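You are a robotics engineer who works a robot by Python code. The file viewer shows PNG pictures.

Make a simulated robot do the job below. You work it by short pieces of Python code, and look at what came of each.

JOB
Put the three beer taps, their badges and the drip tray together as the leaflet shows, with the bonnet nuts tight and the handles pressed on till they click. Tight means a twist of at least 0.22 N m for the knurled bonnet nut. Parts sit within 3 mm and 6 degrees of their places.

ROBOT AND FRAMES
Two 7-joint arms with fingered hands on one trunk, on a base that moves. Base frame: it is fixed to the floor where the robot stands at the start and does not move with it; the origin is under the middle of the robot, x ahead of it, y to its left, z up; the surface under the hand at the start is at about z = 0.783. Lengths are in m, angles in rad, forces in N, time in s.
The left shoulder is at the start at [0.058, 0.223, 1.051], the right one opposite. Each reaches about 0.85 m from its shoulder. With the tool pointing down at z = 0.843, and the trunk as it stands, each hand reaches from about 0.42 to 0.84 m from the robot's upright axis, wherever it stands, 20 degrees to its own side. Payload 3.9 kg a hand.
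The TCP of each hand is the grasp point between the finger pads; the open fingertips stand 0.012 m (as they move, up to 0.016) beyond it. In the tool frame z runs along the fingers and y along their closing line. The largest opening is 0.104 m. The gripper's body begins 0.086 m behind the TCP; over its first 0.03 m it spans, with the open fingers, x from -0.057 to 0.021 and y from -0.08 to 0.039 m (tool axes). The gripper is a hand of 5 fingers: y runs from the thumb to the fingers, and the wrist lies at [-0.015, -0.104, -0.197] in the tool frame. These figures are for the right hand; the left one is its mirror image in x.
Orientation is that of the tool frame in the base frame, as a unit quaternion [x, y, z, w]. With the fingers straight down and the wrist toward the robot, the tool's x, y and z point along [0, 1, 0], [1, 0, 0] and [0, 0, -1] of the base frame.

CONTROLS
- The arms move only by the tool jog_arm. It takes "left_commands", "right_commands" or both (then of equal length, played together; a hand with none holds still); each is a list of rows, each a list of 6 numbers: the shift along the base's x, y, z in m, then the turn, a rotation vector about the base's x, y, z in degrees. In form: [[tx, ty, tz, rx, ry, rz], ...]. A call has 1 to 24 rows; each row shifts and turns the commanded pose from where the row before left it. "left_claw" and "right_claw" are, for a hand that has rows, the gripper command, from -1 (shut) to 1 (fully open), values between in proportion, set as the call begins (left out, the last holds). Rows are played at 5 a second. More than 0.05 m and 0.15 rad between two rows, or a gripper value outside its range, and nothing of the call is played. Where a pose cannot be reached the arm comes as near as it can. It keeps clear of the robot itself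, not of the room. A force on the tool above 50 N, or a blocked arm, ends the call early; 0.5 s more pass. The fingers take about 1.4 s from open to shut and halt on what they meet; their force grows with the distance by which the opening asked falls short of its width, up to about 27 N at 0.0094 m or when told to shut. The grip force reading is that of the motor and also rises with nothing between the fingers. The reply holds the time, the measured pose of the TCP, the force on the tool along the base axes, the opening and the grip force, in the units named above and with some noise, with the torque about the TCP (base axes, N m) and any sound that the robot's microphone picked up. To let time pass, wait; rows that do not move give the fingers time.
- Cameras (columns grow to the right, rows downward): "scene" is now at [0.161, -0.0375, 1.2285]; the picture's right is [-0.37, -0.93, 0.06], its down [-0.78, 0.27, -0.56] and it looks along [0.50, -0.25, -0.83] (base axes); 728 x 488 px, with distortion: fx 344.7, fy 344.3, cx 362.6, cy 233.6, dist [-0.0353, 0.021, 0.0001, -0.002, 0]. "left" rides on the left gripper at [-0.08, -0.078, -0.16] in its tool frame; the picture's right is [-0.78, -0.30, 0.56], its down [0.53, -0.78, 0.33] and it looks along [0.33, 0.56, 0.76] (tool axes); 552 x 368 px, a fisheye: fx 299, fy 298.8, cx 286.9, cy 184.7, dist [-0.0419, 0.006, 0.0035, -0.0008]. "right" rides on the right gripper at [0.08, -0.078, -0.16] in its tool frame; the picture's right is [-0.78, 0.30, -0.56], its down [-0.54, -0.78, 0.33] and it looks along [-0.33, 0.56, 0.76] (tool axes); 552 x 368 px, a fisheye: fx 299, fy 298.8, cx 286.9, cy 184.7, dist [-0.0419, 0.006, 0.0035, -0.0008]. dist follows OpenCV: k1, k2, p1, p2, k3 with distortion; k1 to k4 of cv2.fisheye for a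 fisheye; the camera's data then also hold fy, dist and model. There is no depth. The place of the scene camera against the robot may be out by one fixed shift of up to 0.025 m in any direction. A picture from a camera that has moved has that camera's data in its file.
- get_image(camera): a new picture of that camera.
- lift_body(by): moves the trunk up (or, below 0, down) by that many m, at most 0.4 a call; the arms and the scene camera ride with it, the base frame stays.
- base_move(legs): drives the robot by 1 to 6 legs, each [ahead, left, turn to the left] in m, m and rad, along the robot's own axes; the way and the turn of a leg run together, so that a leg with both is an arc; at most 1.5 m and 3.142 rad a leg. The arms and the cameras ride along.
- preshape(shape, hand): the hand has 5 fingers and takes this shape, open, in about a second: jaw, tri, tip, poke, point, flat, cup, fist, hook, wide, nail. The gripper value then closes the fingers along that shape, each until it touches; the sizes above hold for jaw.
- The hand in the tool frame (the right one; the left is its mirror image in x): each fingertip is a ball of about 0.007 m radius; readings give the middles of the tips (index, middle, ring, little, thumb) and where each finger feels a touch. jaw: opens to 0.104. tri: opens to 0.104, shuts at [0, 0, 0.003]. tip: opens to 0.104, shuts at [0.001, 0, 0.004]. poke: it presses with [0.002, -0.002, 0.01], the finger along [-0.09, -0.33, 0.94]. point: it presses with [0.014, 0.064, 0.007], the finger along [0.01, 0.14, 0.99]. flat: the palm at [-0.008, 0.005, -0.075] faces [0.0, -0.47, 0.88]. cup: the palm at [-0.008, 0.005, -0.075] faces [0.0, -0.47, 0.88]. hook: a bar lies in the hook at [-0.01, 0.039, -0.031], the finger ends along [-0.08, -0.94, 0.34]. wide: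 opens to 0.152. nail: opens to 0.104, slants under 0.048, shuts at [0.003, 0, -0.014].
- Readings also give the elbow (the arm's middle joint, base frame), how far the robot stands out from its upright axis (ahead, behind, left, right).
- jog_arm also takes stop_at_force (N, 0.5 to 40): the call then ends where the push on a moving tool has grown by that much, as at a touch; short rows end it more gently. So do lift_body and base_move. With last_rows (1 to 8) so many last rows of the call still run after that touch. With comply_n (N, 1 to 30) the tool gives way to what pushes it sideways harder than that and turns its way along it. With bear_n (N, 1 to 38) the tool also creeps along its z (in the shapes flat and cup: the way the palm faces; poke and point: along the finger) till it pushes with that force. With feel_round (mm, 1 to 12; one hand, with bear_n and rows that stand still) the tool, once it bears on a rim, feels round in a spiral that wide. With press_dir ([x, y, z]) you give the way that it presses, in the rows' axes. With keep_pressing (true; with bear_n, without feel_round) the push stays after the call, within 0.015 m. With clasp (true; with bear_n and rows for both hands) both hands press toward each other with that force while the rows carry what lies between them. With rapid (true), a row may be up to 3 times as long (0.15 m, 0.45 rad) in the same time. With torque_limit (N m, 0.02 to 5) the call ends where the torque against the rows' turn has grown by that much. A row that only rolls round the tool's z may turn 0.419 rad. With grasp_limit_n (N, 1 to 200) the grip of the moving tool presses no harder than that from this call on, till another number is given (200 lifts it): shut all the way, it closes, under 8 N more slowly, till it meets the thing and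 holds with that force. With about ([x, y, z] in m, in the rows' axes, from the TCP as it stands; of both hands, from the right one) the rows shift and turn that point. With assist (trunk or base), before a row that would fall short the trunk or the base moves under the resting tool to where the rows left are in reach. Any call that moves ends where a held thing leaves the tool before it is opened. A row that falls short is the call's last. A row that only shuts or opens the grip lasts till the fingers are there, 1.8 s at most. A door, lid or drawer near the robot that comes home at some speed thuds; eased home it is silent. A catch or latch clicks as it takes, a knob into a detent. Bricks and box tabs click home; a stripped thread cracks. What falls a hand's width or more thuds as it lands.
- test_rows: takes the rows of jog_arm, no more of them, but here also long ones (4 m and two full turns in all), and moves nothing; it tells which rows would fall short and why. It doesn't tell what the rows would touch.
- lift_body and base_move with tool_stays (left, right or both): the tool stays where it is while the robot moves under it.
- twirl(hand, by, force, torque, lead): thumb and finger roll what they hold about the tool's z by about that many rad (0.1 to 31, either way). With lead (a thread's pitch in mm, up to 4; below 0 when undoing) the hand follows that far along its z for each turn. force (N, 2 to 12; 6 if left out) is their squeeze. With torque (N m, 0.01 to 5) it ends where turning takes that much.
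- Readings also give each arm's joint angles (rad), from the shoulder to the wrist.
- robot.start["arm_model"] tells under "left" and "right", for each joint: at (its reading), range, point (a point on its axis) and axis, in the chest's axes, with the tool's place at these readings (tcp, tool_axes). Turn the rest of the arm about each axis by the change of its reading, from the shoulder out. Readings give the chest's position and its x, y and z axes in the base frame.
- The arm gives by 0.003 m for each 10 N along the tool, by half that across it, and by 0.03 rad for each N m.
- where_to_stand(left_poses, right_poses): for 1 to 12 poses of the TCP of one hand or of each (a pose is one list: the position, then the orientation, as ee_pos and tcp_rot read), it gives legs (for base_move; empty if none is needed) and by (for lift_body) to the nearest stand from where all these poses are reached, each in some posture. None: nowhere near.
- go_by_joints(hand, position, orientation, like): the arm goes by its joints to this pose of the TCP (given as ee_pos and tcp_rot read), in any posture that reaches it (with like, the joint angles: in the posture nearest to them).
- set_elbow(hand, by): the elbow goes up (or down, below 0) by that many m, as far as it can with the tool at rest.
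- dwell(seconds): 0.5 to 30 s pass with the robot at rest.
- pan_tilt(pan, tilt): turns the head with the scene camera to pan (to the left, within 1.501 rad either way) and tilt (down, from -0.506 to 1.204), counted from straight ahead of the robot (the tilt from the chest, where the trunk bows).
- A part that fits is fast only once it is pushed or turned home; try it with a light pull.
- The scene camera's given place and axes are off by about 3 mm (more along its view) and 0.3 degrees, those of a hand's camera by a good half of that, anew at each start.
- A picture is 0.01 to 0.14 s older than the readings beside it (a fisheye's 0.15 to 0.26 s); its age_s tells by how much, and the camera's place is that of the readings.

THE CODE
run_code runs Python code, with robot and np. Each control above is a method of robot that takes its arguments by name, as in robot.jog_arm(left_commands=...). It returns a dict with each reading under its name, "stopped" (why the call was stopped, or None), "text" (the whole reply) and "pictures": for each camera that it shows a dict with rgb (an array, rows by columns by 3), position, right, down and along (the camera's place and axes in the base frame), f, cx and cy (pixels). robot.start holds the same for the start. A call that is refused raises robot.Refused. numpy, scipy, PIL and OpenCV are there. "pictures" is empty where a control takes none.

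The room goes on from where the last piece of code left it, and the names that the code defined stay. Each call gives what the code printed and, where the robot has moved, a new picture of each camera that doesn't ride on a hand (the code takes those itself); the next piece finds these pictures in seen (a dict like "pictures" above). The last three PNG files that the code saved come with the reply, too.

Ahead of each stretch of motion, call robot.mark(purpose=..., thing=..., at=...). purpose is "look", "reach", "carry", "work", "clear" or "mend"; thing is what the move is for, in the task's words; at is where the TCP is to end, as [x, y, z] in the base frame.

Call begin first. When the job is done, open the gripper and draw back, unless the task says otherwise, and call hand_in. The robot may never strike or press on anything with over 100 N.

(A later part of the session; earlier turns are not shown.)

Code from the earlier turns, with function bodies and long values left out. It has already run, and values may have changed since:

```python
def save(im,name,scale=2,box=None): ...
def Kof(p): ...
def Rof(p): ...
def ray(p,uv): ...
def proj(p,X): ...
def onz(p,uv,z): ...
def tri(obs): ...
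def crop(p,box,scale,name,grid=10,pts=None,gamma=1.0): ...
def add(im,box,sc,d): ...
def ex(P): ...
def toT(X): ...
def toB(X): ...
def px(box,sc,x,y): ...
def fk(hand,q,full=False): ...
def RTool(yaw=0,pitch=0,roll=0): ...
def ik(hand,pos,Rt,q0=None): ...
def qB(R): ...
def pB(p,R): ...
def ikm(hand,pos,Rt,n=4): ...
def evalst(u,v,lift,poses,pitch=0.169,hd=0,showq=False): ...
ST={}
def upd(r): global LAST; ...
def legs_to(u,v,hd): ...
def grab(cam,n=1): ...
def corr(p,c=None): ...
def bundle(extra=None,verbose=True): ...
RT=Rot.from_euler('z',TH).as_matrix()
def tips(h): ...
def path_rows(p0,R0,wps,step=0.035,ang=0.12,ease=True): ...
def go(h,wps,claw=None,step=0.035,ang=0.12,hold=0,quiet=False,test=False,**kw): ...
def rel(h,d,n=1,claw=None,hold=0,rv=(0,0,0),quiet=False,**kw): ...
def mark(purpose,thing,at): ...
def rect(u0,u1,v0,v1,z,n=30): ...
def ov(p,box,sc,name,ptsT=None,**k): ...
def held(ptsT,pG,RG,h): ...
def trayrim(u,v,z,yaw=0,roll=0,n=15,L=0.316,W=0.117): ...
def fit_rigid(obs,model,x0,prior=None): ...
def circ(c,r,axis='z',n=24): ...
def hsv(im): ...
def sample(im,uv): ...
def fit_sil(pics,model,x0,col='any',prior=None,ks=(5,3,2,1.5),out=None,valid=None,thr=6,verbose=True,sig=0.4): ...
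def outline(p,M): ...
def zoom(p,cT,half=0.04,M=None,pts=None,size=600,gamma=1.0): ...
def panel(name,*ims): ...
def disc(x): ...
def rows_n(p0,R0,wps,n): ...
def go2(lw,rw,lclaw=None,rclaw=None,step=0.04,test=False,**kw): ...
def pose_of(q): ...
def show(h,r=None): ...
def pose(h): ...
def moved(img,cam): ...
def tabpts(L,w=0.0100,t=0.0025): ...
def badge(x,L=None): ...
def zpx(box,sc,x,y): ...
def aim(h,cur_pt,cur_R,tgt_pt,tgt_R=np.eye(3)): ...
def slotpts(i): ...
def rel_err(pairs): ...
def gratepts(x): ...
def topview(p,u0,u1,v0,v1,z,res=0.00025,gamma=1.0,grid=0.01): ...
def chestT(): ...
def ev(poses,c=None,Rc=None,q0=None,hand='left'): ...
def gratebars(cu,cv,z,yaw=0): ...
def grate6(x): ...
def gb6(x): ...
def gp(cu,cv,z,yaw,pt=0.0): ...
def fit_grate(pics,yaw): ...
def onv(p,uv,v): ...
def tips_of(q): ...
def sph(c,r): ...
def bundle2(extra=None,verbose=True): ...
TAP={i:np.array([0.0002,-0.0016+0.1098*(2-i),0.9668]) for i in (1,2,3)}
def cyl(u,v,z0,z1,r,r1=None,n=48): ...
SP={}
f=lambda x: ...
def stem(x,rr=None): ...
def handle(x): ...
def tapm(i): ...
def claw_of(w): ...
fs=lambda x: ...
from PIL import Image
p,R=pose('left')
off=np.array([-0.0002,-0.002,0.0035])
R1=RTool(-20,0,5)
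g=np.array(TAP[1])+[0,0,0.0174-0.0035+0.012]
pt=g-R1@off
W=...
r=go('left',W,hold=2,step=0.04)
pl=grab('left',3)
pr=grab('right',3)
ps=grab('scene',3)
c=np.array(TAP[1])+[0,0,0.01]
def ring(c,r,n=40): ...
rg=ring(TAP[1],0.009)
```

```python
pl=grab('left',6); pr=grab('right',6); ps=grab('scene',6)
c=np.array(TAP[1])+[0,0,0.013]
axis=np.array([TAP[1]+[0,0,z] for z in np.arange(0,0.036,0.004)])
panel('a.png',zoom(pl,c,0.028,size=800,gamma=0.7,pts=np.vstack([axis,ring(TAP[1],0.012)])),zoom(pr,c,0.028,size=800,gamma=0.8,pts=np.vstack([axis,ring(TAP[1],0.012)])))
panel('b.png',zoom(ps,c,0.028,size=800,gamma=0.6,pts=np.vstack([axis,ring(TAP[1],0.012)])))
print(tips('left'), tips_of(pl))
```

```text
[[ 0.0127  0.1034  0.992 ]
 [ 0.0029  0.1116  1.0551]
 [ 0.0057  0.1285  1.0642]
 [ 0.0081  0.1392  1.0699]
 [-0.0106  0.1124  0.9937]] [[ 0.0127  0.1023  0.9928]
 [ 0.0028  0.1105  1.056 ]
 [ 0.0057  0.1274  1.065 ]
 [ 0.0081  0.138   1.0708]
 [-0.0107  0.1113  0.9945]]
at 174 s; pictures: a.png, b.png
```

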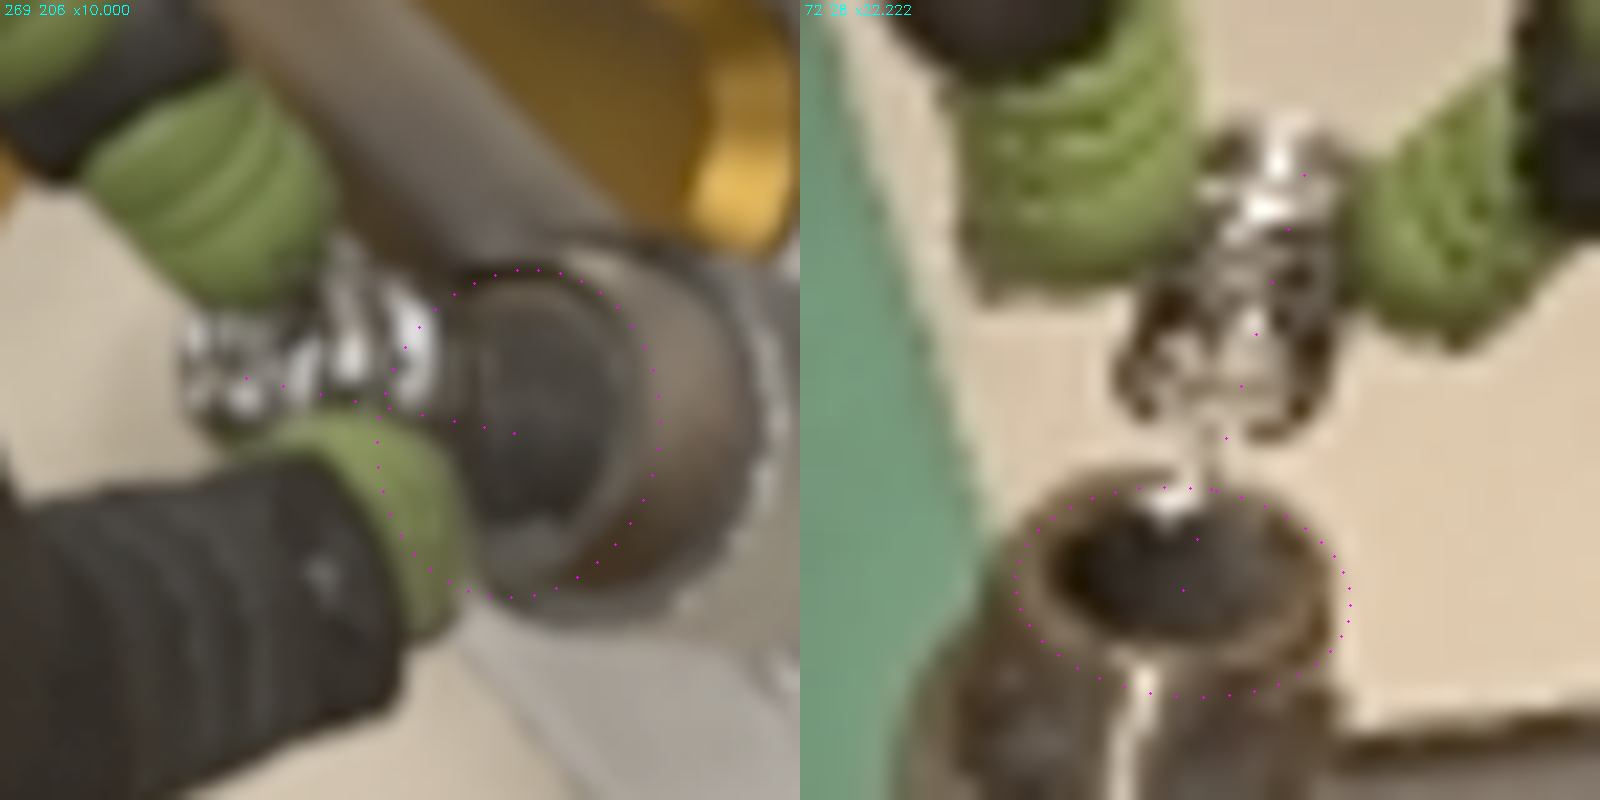

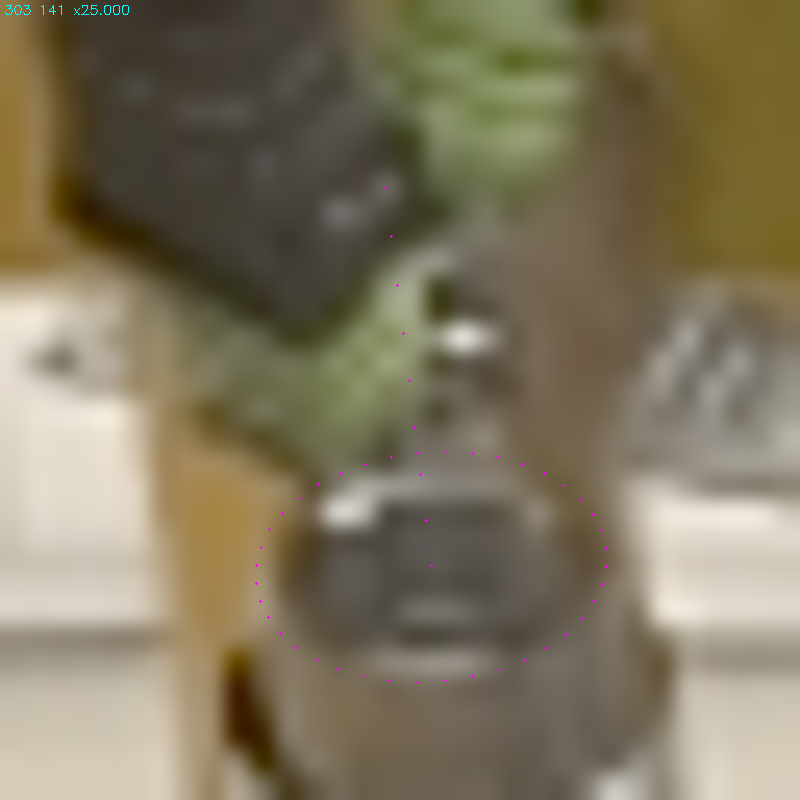

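```python
def rod(a,b,r,r1=None,n=40):
    a=np.array(a,float);b=np.array(b,float);d=(b-a)/np.linalg.norm(b-a); e1=np.cross(d,[1,0,0]);e1/=np.linalg.norm(e1);e2=np.cross(d,e1)
    t=np.linspace(0,2*np.pi,n,endpoint=False)[:,None]; o=np.cos(t)*e1+np.sin(t)*e2
    return np.vstack([a+r*o,b+(r if r1 is None else r1)*o])
T1=TAP[1]
ims=[]
for dv0,dv1 in [(-0.001,-0.001),(-0.005,0.0)]:
    m=rod(T1+[0,dv0,0.013],T1+[0,dv1,0.031],0.007)
    ims.append(np.hstack([zoom(pl,c,0.028,size=600,gamma=0.6,pts=m),zoom(pr,c,0.028,size=600,gamma=0.8,pts=m),zoom(ps,c,0.028,size=600,gamma=0.6,pts=m)]))
Image.fromarray(np.vstack(ims)).save('a.png')
panel('b.png',zoom(ps,np.r_[SP['A'][:2],0.797],0.025,gamma=0.8),zoom(ps,np.r_[SP['C'][:2],0.797],0.025,gamma=0.8),zoom(pr,np.r_[SP['C'][:2],0.797],0.025,gamma=0.8))
```

```text
at 174 s; pictures: a.png, b.png
```

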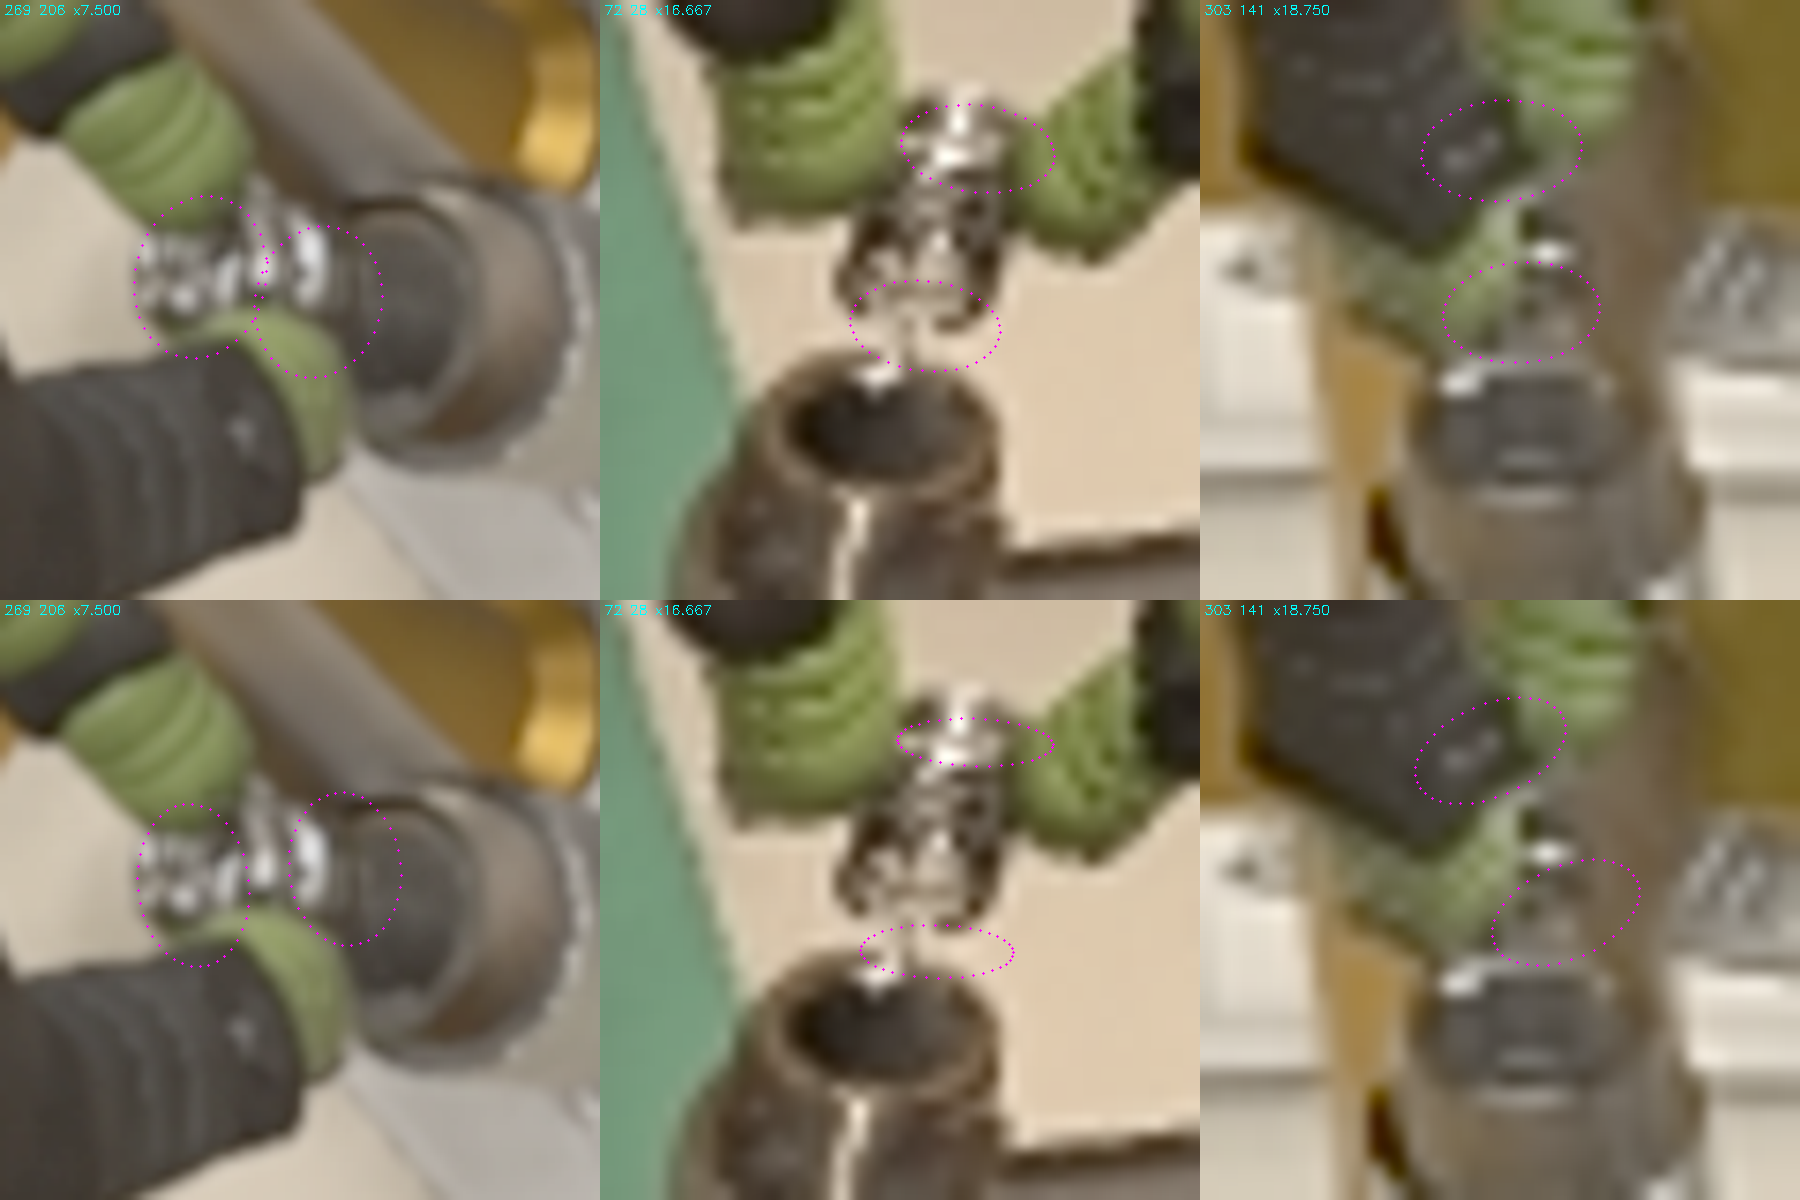

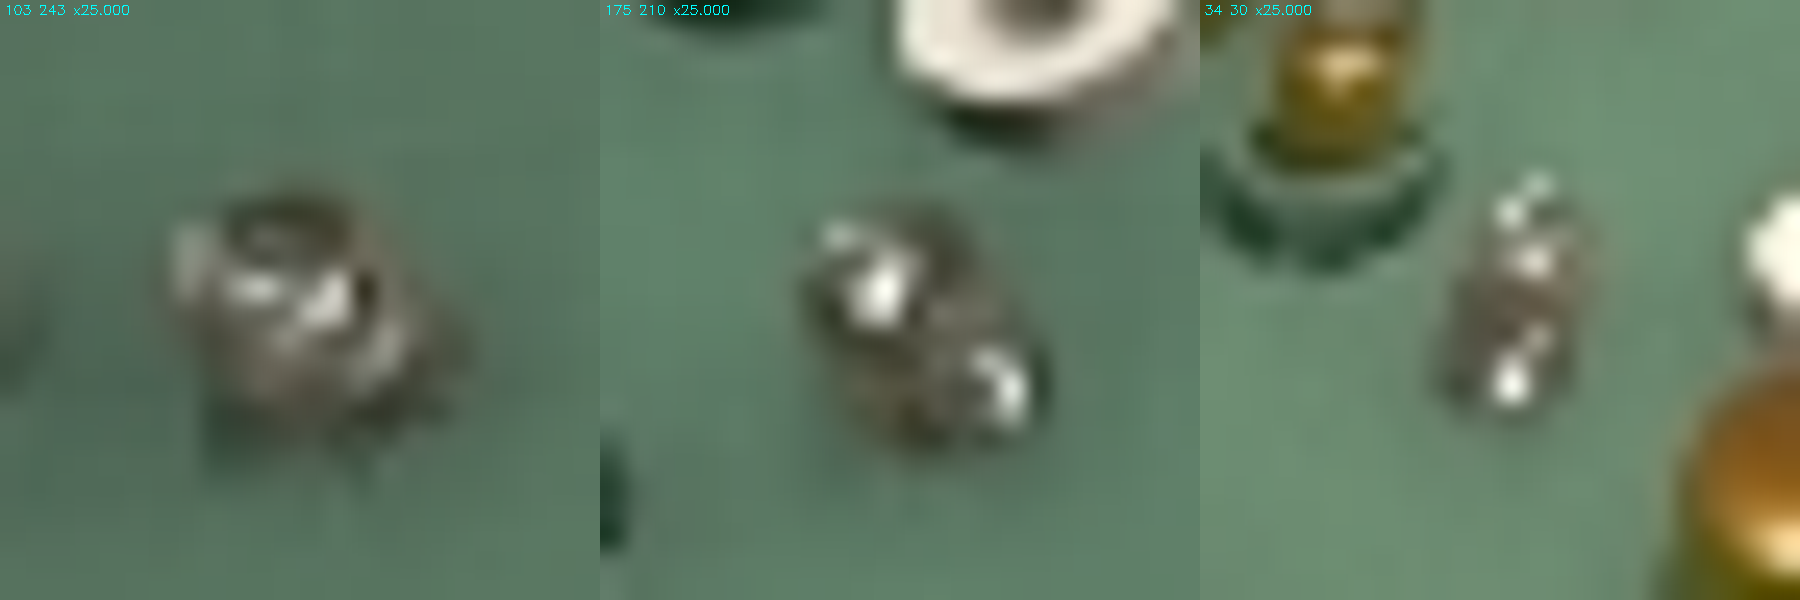

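```python
r=rel('left',(-0.0003,0.001,-0.011),n=2,hold=2,stop_at_force=2)
pl=grab('left',5); pr=grab('right',5); ps=grab('scene',5)
print(pose_of(pl)[0])
c=np.array(TAP[1])+[0,0,0.008]
m=np.vstack([axis,ring(TAP[1],0.012)])
panel('a.png',zoom(pl,c,0.028,size=650,gamma=0.6,pts=m),zoom(pr,c,0.028,size=650,gamma=0.8,pts=m),zoom(ps,c,0.028,size=650,gamma=0.6,pts=m))
```

```text
left t174.8 pos [0.0005 0.1086 0.9862] (rd [-0.3  0.3 -0.8] ) ypr [-19.9  -0.4   4.8] F [ 0.3  0.6 -0.1] M [0.   0.   0.01] w 0.0086 gf 6.1 elb [-0.26  0.4   1.22] q [ 1.84  0.55 -1.79  1.65 -1.93  1.05 -2.27] 
   | left_mean force: [0.04, 0.06, -0.32]
   | left_touch: [[-0.0011, 0.0059, 0.0039], -, -, -, [-0.0011, -0.0079, 0.0032]]
[0.0008 0.1082 0.987 ]
at 175 s; pictures: scene, a.png
```

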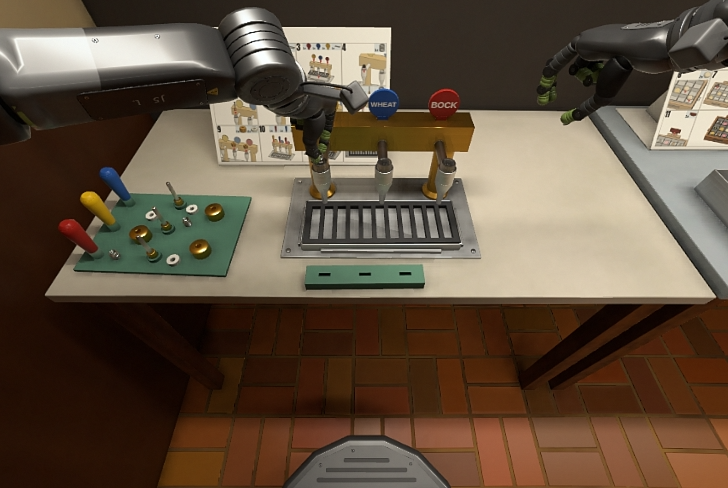

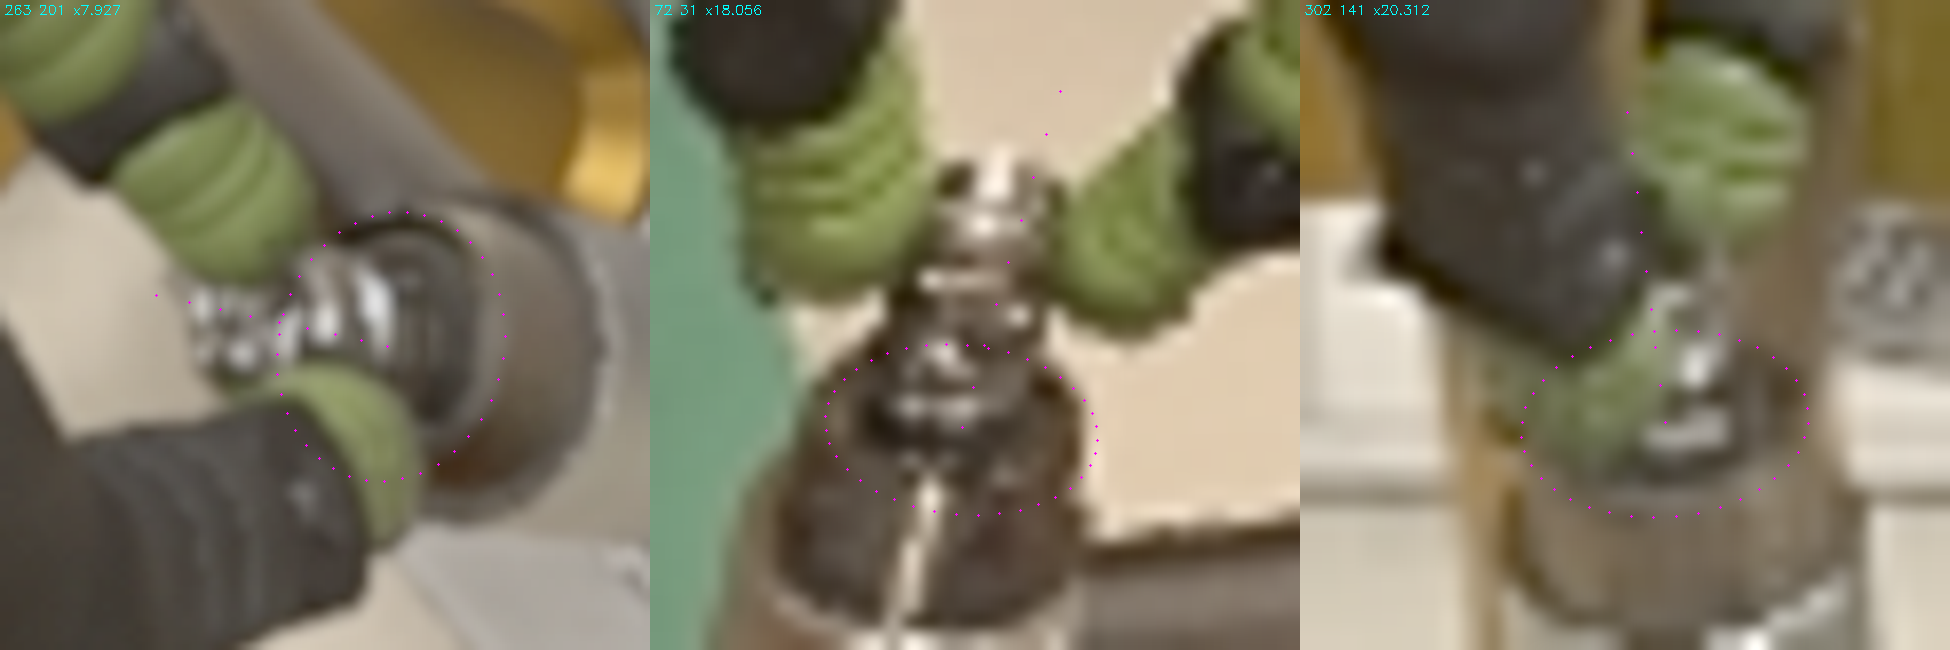

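```python
r=go('left',[(pose('left')[0]+[0.001,0.0017,-0.002],None),(pose('left')[0]+[0.0015,0.0017,-0.008],None)],step=0.003,hold=2,stop_at_force=1.5)
pl=grab('left',5); pr=grab('right',5); ps=grab('scene',5)
print(pose_of(pl)[0])
panel('a.png',zoom(pl,c,0.028,size=650,gamma=0.6,pts=m),zoom(pr,c,0.028,size=650,gamma=0.8,pts=m),zoom(ps,c,0.028,size=650,gamma=0.6,pts=m))
```

```text
left t176.2 pos [0.0028 0.11   0.9828] (rd [-0.2  1.1 -0.6] ) ypr [-19.9  -0.3   4.8] F [-0.1  0.2  0.4] M [ 0.02 -0.04  0.  ] w 0.0085 gf 5.6 elb [-0.26  0.4   1.22] q [ 1.83  0.55 -1.8   1.64 -1.93  1.04 -2.28] STOP: stopped in row 4 (left hand): the force on the tool changed by as much as was asked; the commanded pose now lies on the row's line, as far along as the tool got
   | left_touch: [[-0.0015, 0.0054, 0.0037], -, -, -, [-0.0001, -0.0084, 0.0028]]
   | stopped in row 4 (left hand): the force on the tool changed by as much as was asked; the commanded pose now lies on the row's line, as far along as the tool got
[0.003  0.1089 0.9833]
at 176 s; pictures: scene, a.png
```

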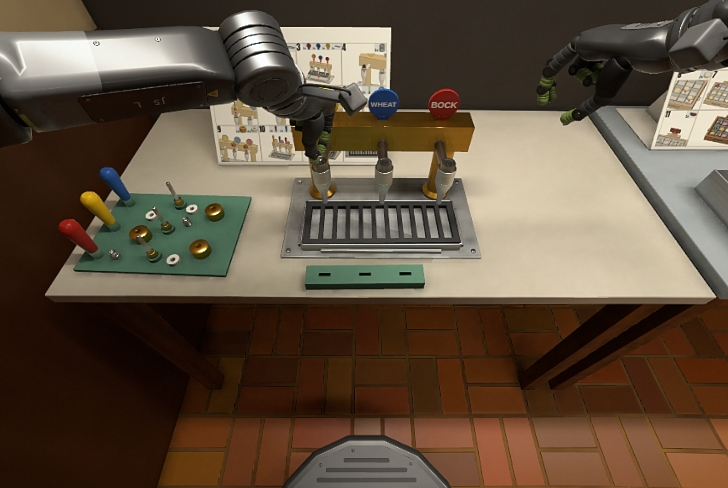

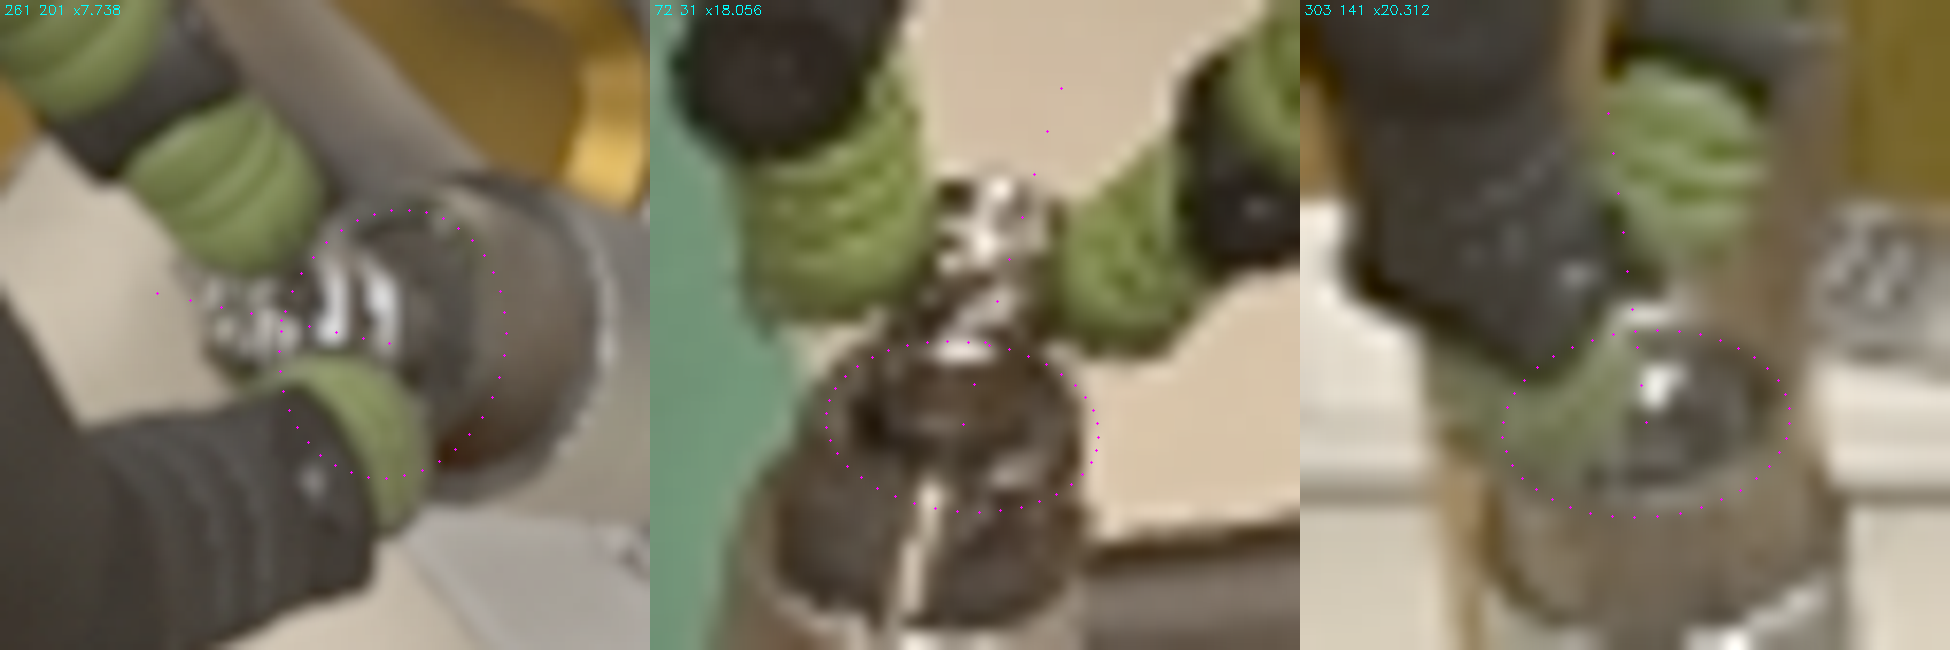

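```python
r=rel('left',(0,0,-0.003),n=2,hold=3,stop_at_force=2.5)
pl=grab('left',5); pr=grab('right',5); ps=grab('scene',5)
print(pose_of(pl)[0])
panel('a.png',zoom(pl,c,0.028,size=650,gamma=0.6,pts=m),zoom(pr,c,0.028,size=650,gamma=0.8,pts=m),zoom(ps,c,0.028,size=650,gamma=0.6,pts=m))
```

```text
left t177.5 pos [0.0022 0.11   0.9821] (rd [-0.4  0.5 -1.2] ) ypr [-19.9  -0.2   4.7] F [-1.  -0.7  1.1] M [0.   0.   0.01] w 0.0071 gf 6.0 elb [-0.26  0.4   1.22] q [ 1.83  0.55 -1.8   1.64 -1.93  1.04 -2.27] STOP: stopped in row 4 (left hand): the force on the tool changed by as much as was asked; the commanded pose now lies on the row's line, as far along as the tool got
   | left_mean force: [-1.64, 0.26, 3.38]
   | left_touch: [[-0.0009, 0.0066, 0.0034], -, -, -, [0.0001, -0.0082, 0.0033]]
   | stopped in row 4 (left hand): the force on the tool changed by as much as was asked; the commanded pose now lies on the row's line, as far along as the tool got
[0.0026 0.1095 0.9834]
at 178 s; pictures: scene, a.png
```

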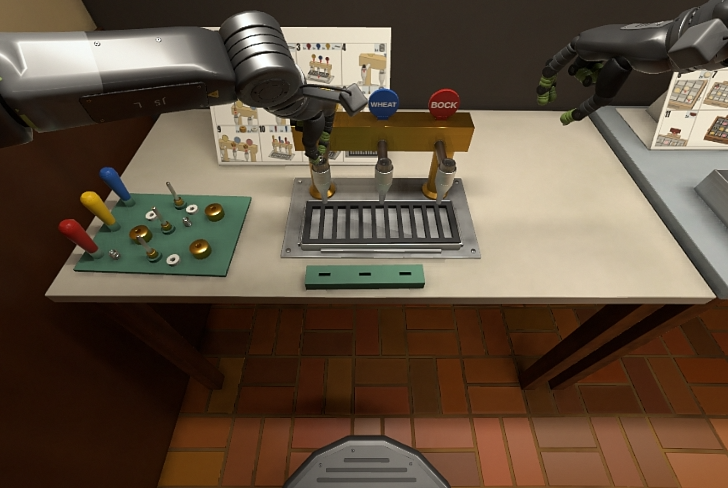

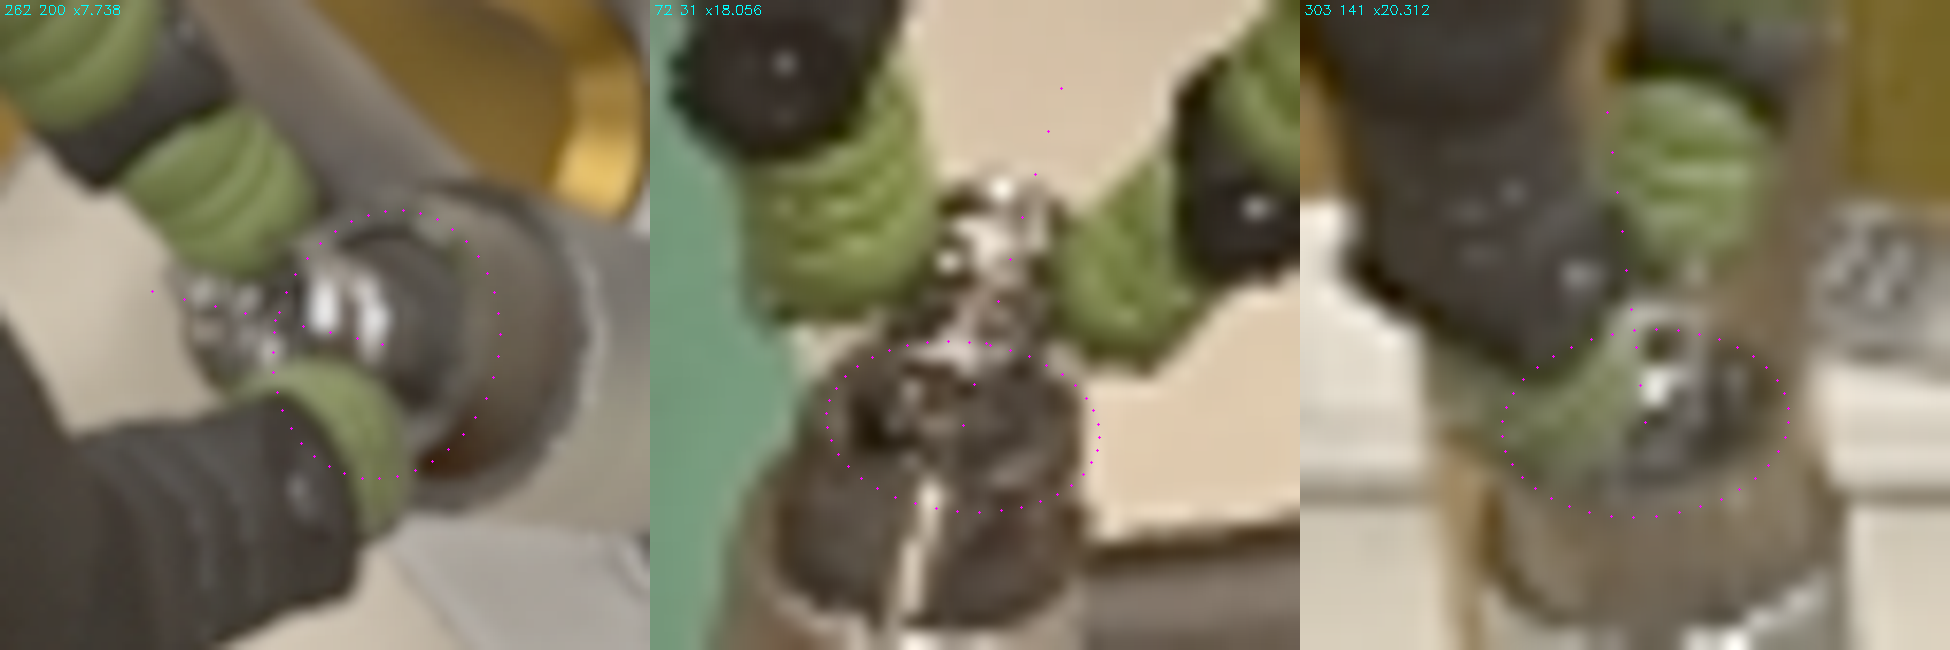

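```python
def Fm(h): return RT.T@np.array(ST.get(h+'_mean force',ST[h+'_ft_force']))
r=rel('left',(-0.0018,-0.0004,0.0),n=1,hold=0,quiet=True)
r=rel('left',(0,0,-0.0032),n=2,hold=3,stop_at_force=2.5); print(Fm('left'))
pl=grab('left',5); pr=grab('right',5); ps=grab('scene',5)
print(pose_of(pl)[0])
panel('a.png',zoom(pl,c,0.028,size=650,gamma=0.6,pts=m),zoom(pr,c,0.028,size=650,gamma=0.8,pts=m),zoom(ps,c,0.028,size=650,gamma=0.6,pts=m))
```

```text
left t179.4 pos [0.0017 0.1091 0.9812] (rd [-0.3  0.5 -0.5] ) ypr [-19.9  -0.3   4.8] F [ 0.5 -0.2  0.8] M [ 0.03  0.05 -0.04] w 0.0072 gf 5.7 elb [-0.26  0.4   1.22] q [ 1.83  0.55 -1.8   1.65 -1.94  1.04 -2.27] STOP: stopped in row 3 (left hand): the force on the tool changed by as much as was asked; the commanded pose now lies on the row's line, as far along as the tool got
   | left_touch: [[-0.0008, 0.0071, 0.004], -, -, -, [0.0, -0.0067, 0.0033]]
   | stopped in row 3 (left hand): the force on the tool changed by as much as was asked; the commanded pose now lies on the row's line, as far along as the tool got
[-1.6116 -0.4     3.38  ]
[0.002  0.1087 0.9816]
at 179 s; pictures: scene, a.png
```

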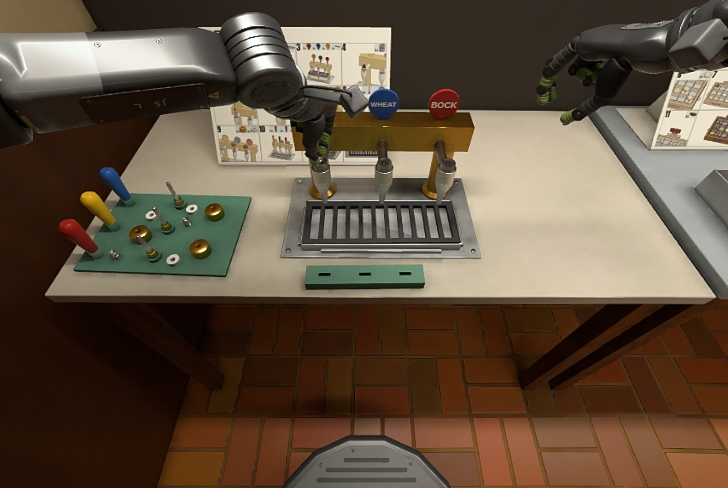

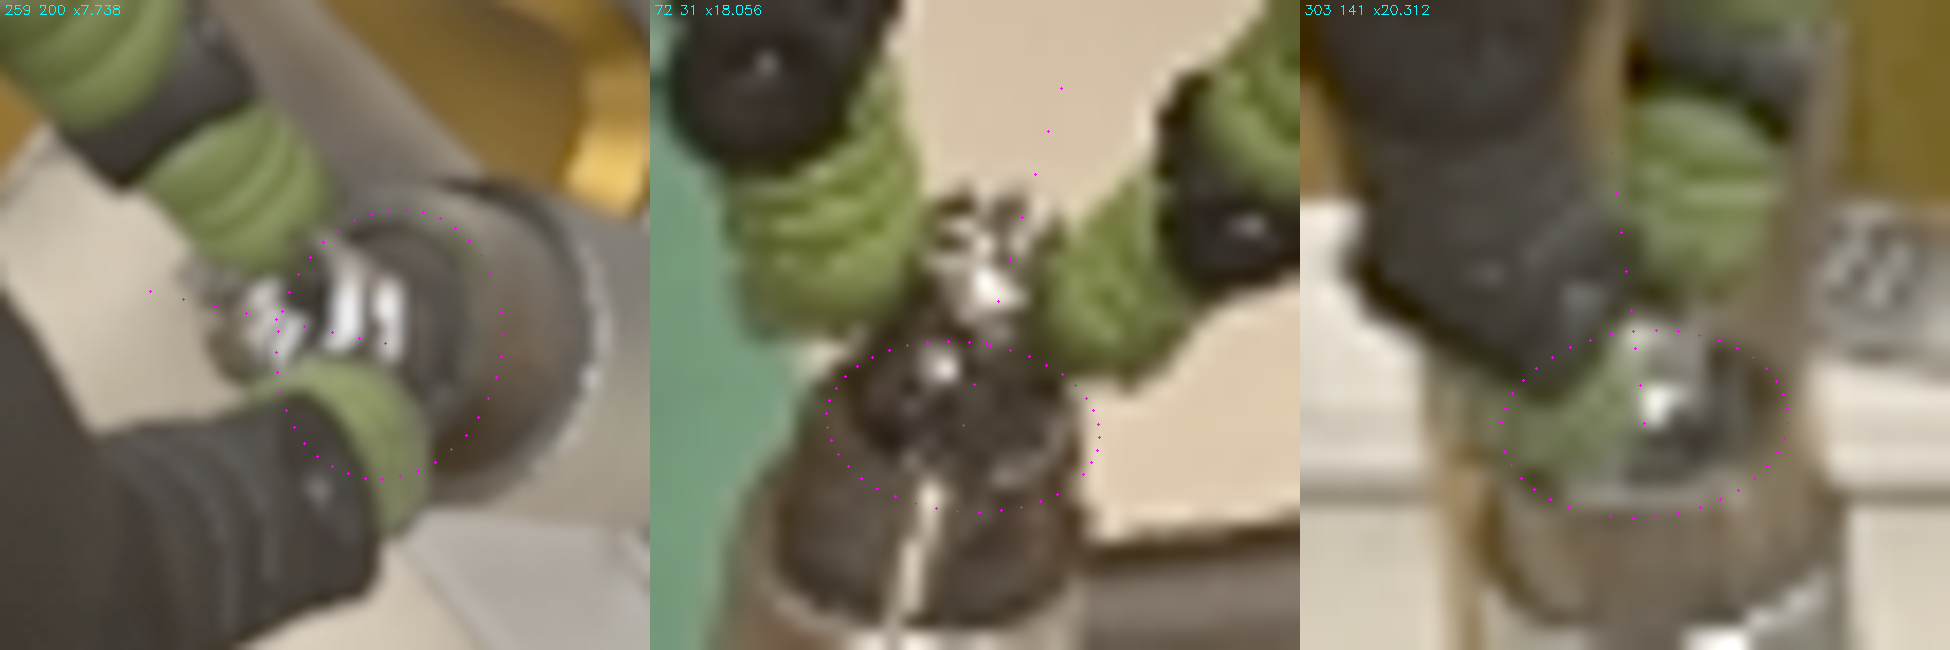

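```python
a=[np.r_[RT@np.array(d),0,0,0].tolist() for d in [(-0.0015,-0.0002,0),(0,0,-0.0012),(0,0,-0.0012),(0,0,0),(0,0,0),(0,0,0)]]
ST.pop('left_mean force',None)
r=upd(robot.jog_arm(left_commands=a,stop_at_force=3.5)); show('left'); print(Fm('left'))
pl=grab('left',5); pr=grab('right',5); ps=grab('scene',5)
print(pose_of(pl)[0])
panel('a.png',zoom(pl,c,0.028,size=650,gamma=0.6,pts=m),zoom(pr,c,0.028,size=650,gamma=0.8,pts=m),zoom(ps,c,0.028,size=650,gamma=0.6,pts=m))
```

```text
left t180.7 pos [-0.0003  0.1093  0.9812] (rd [-1.1  0.  -0.6] ) ypr [-19.9  -0.1   4.8] F [ 1.5 -1.1  3.9] M [-0.04 -0.03  0.01] w 0.0072 gf 6.3 elb [-0.26  0.4   1.22] q [ 1.83  0.55 -1.8   1.66 -1.94  1.04 -2.26] 
   | left_mean force: [2.09, -1.56, 3.61]
   | left_touch: [[-0.0009, 0.008, 0.006], -, -, -, [0.0001, -0.0061, 0.0032]]
[ 2.5328 -0.6217  3.61  ]
[0.0008 0.1092 0.9819]
at 181 s; pictures: scene, a.png
```

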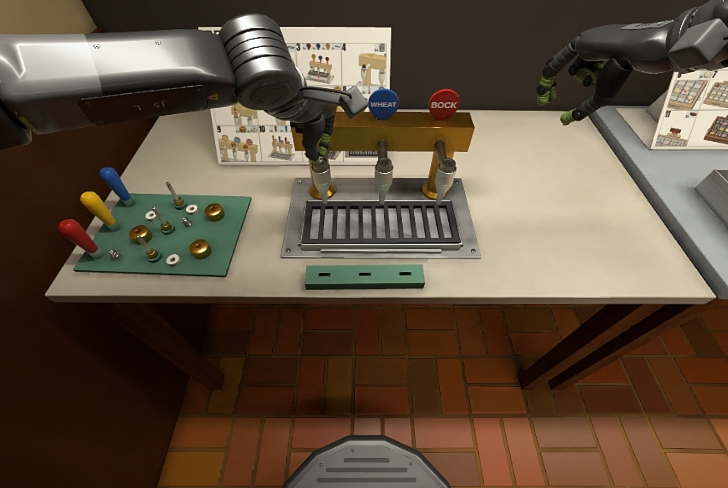

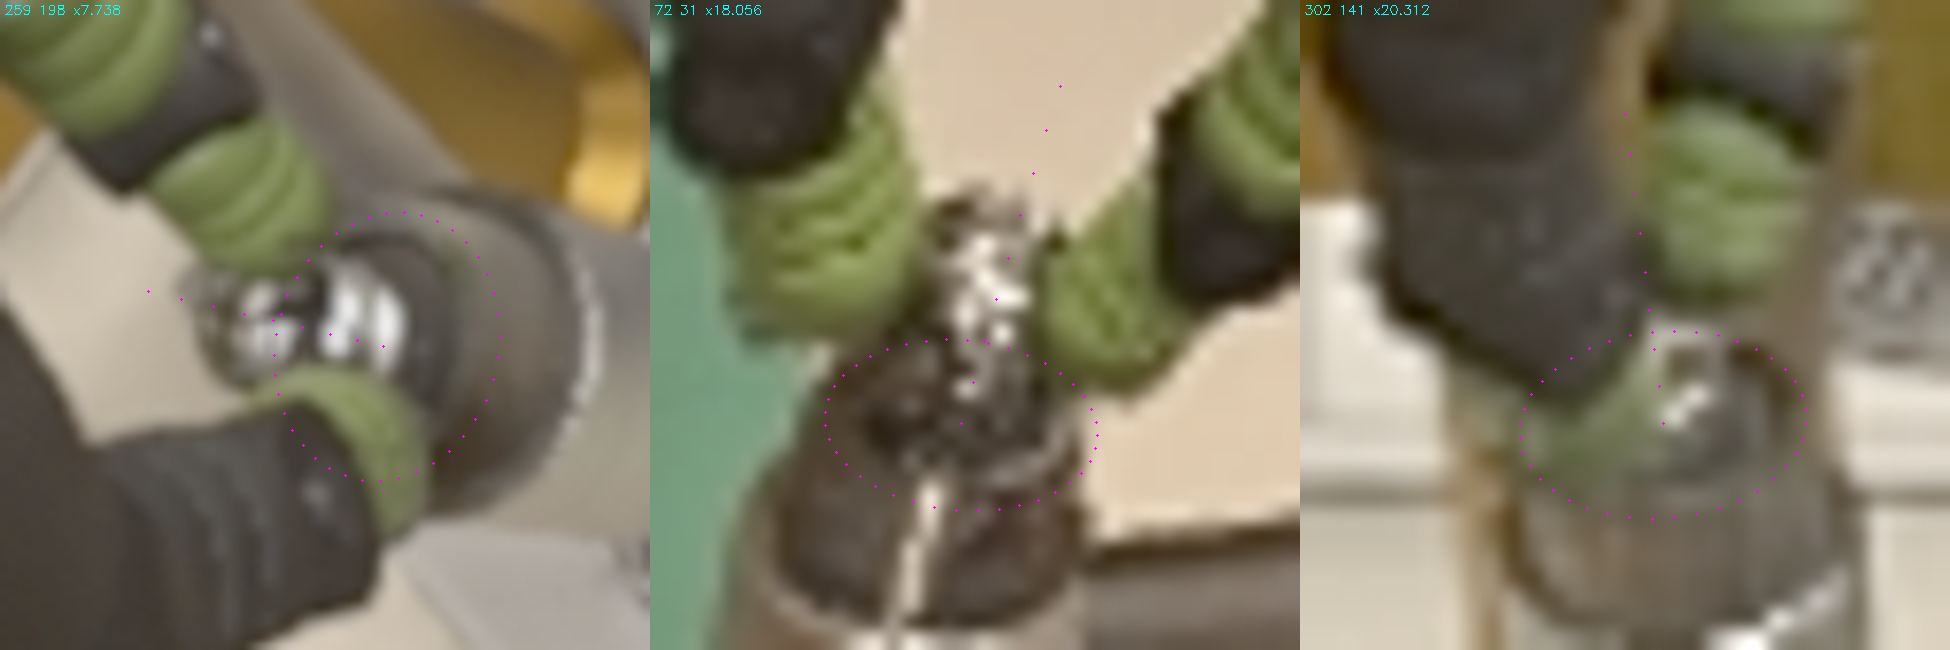

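```python
print(ST['left_fingertips'])
r=rel('left',(0,0,0.0045),n=1,hold=3); print(Fm('left')); print(ST['left_fingertips'])
pl=grab('left',6); pr=grab('right',6); ps=grab('scene',6)
print(pose_of(pl)[0])
panel('a.png',zoom(pl,c,0.022,size=650,gamma=0.5),zoom(pr,c,0.022,size=650,gamma=0.55),zoom(ps,c,0.022,size=650,gamma=0.55))
```

```text
[[-0.001, 0.0117, 0.005], [0.008, -0.0015, -0.0583], [0.0255, -0.0046, -0.0659], [0.0368, -0.006, -0.0707], [-0.0002, -0.012, 0.0035]]
left t181.6 pos [-0.0006  0.1086  0.9825] (rd [-0.1  1.   0.6] ) ypr [-19.8  -0.4   4.8] F [ 0.4  0.9 -0.4] M [ 0.   -0.01 -0.02] w 0.0068 gf 5.9 elb [-0.26  0.4   1.21] q [ 1.84  0.55 -1.79  1.65 -1.94  1.05 -2.26] 
   | left_mean force: [0.47, 0.0, 0.69]
   | left_touch: [[-0.001, 0.0073, 0.0041], -, -, -, [-0.0003, -0.0068, 0.0031]]
[0.4328 0.1832 0.69  ]
[[-0.001, 0.0117, 0.005], [0.008, -0.0015, -0.0583], [0.0255, -0.0046, -0.0659], [0.0368, -0.006, -0.0707], [-0.0002, -0.013, 0.0026]]
[-0.0005  0.1075  0.9819]
at 182 s; pictures: scene, a.png
```

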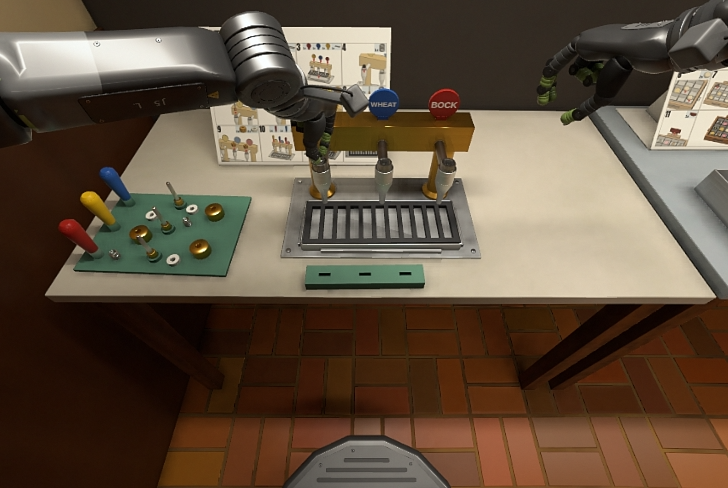

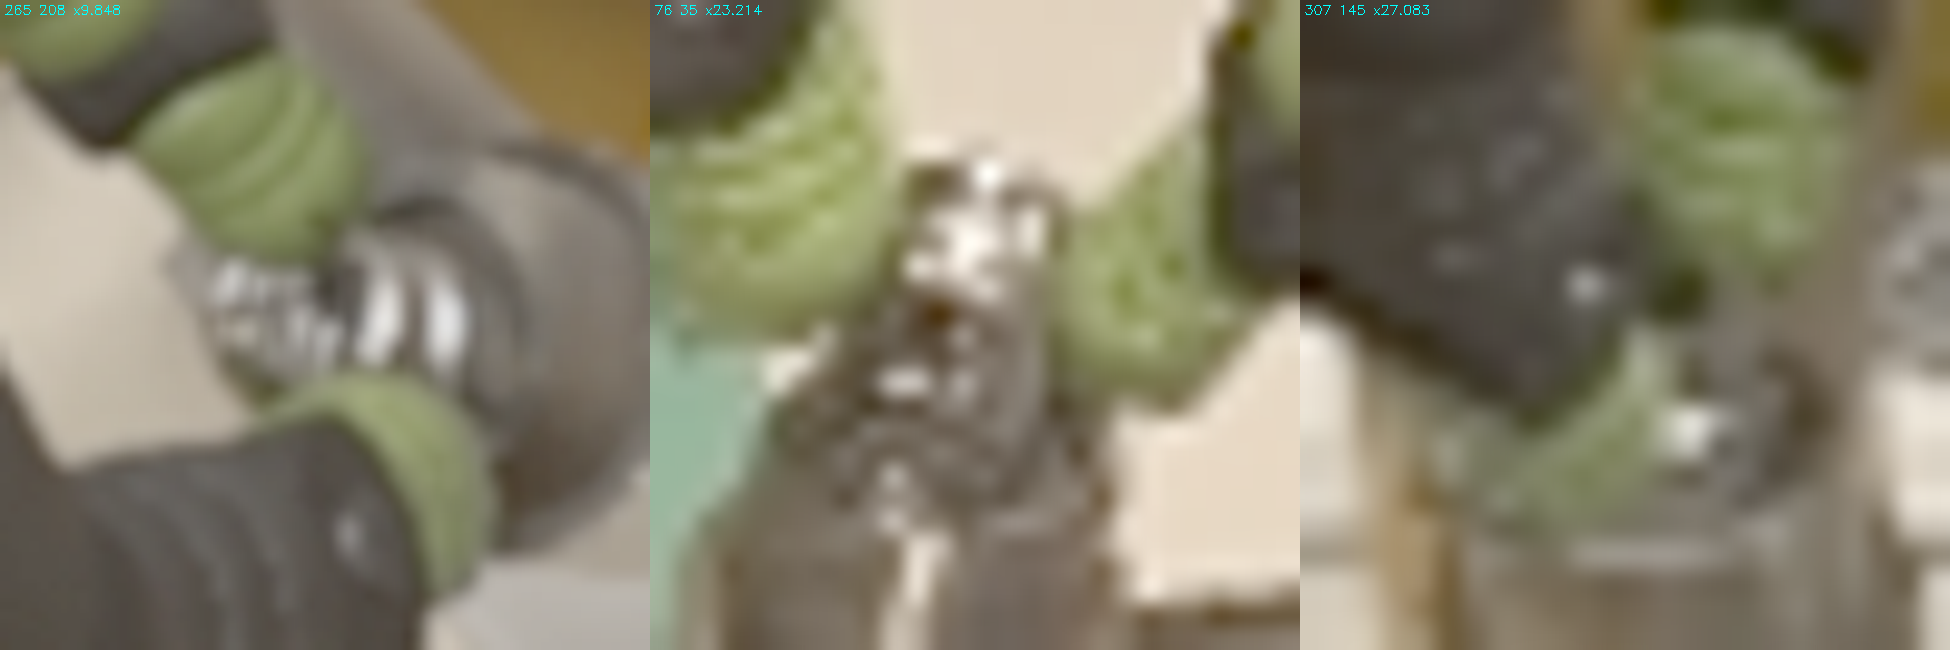

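```python
def rows(h,ds,**kw):
    ST.pop(h+'_mean force',None)
    a=[np.r_[RT@np.array(d[:3],float),RT@np.array(d[3:] if len(d)>3 else (0,0,0),float)].tolist() for d in ds]
    claw=kw.pop('claw',None)
    if claw is not None: kw[h+'_claw']=float(claw)
    r=upd(robot.jog_arm(**{h+'_commands':a},**kw)); show(h); print('   Fm(T)',Fm(h).round(2)); return r
Z=(0,0,0)
r=rows('left',[(0.0003,0.0008,0),(0,0,-0.002),(0,0,-0.002),(0,0,-0.001),Z,Z,Z],stop_at_force=2.5)
pl=grab('left',6); pr=grab('right',6); ps=grab('scene',6)
print(pose_of(pl)[0],ST['left_fingertips'])
panel('a.png',zoom(pl,c,0.022,size=650,gamma=0.5),zoom(pr,c,0.022,size=650,gamma=0.55),zoom(ps,c,0.022,size=650,gamma=0.55))
```

```text
left t183.1 pos [0.0004 0.1083 0.9822] (rd [ 0.   0.8 -1.5] ) ypr [-19.8  -0.2   4.7] F [ 0.2 -0.1  1.7] M [ 0.01 -0.03  0.04] w 0.0069 gf 6.0 elb [-0.26  0.4   1.22] q [ 1.83  0.55 -1.79  1.65 -1.94  1.04 -2.27] STOP: stopped in row 5 (left hand): the force on the tool changed by as much as was asked; the commanded pose now lies on the row's line, as far along as the tool got
   | left_touch: [[-0.001, 0.0069, 0.0046], -, -, -, [0.0006, -0.007, 0.0033]]
   | stopped in row 5 (left hand): the force on the tool changed by as much as was asked; the commanded pose now lies on the row's line, as far along as the tool got
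   Fm(T) [ 0.17 -0.15  1.7 ]
[0.0004 0.1075 0.9836] [[-0.001, 0.0117, 0.005], [0.008, -0.0015, -0.0583], [0.0255, -0.0046, -0.0659], [0.0368, -0.006, -0.0707], [-0.0002, -0.013, 0.0026]]
at 183 s; pictures: scene, a.png
```

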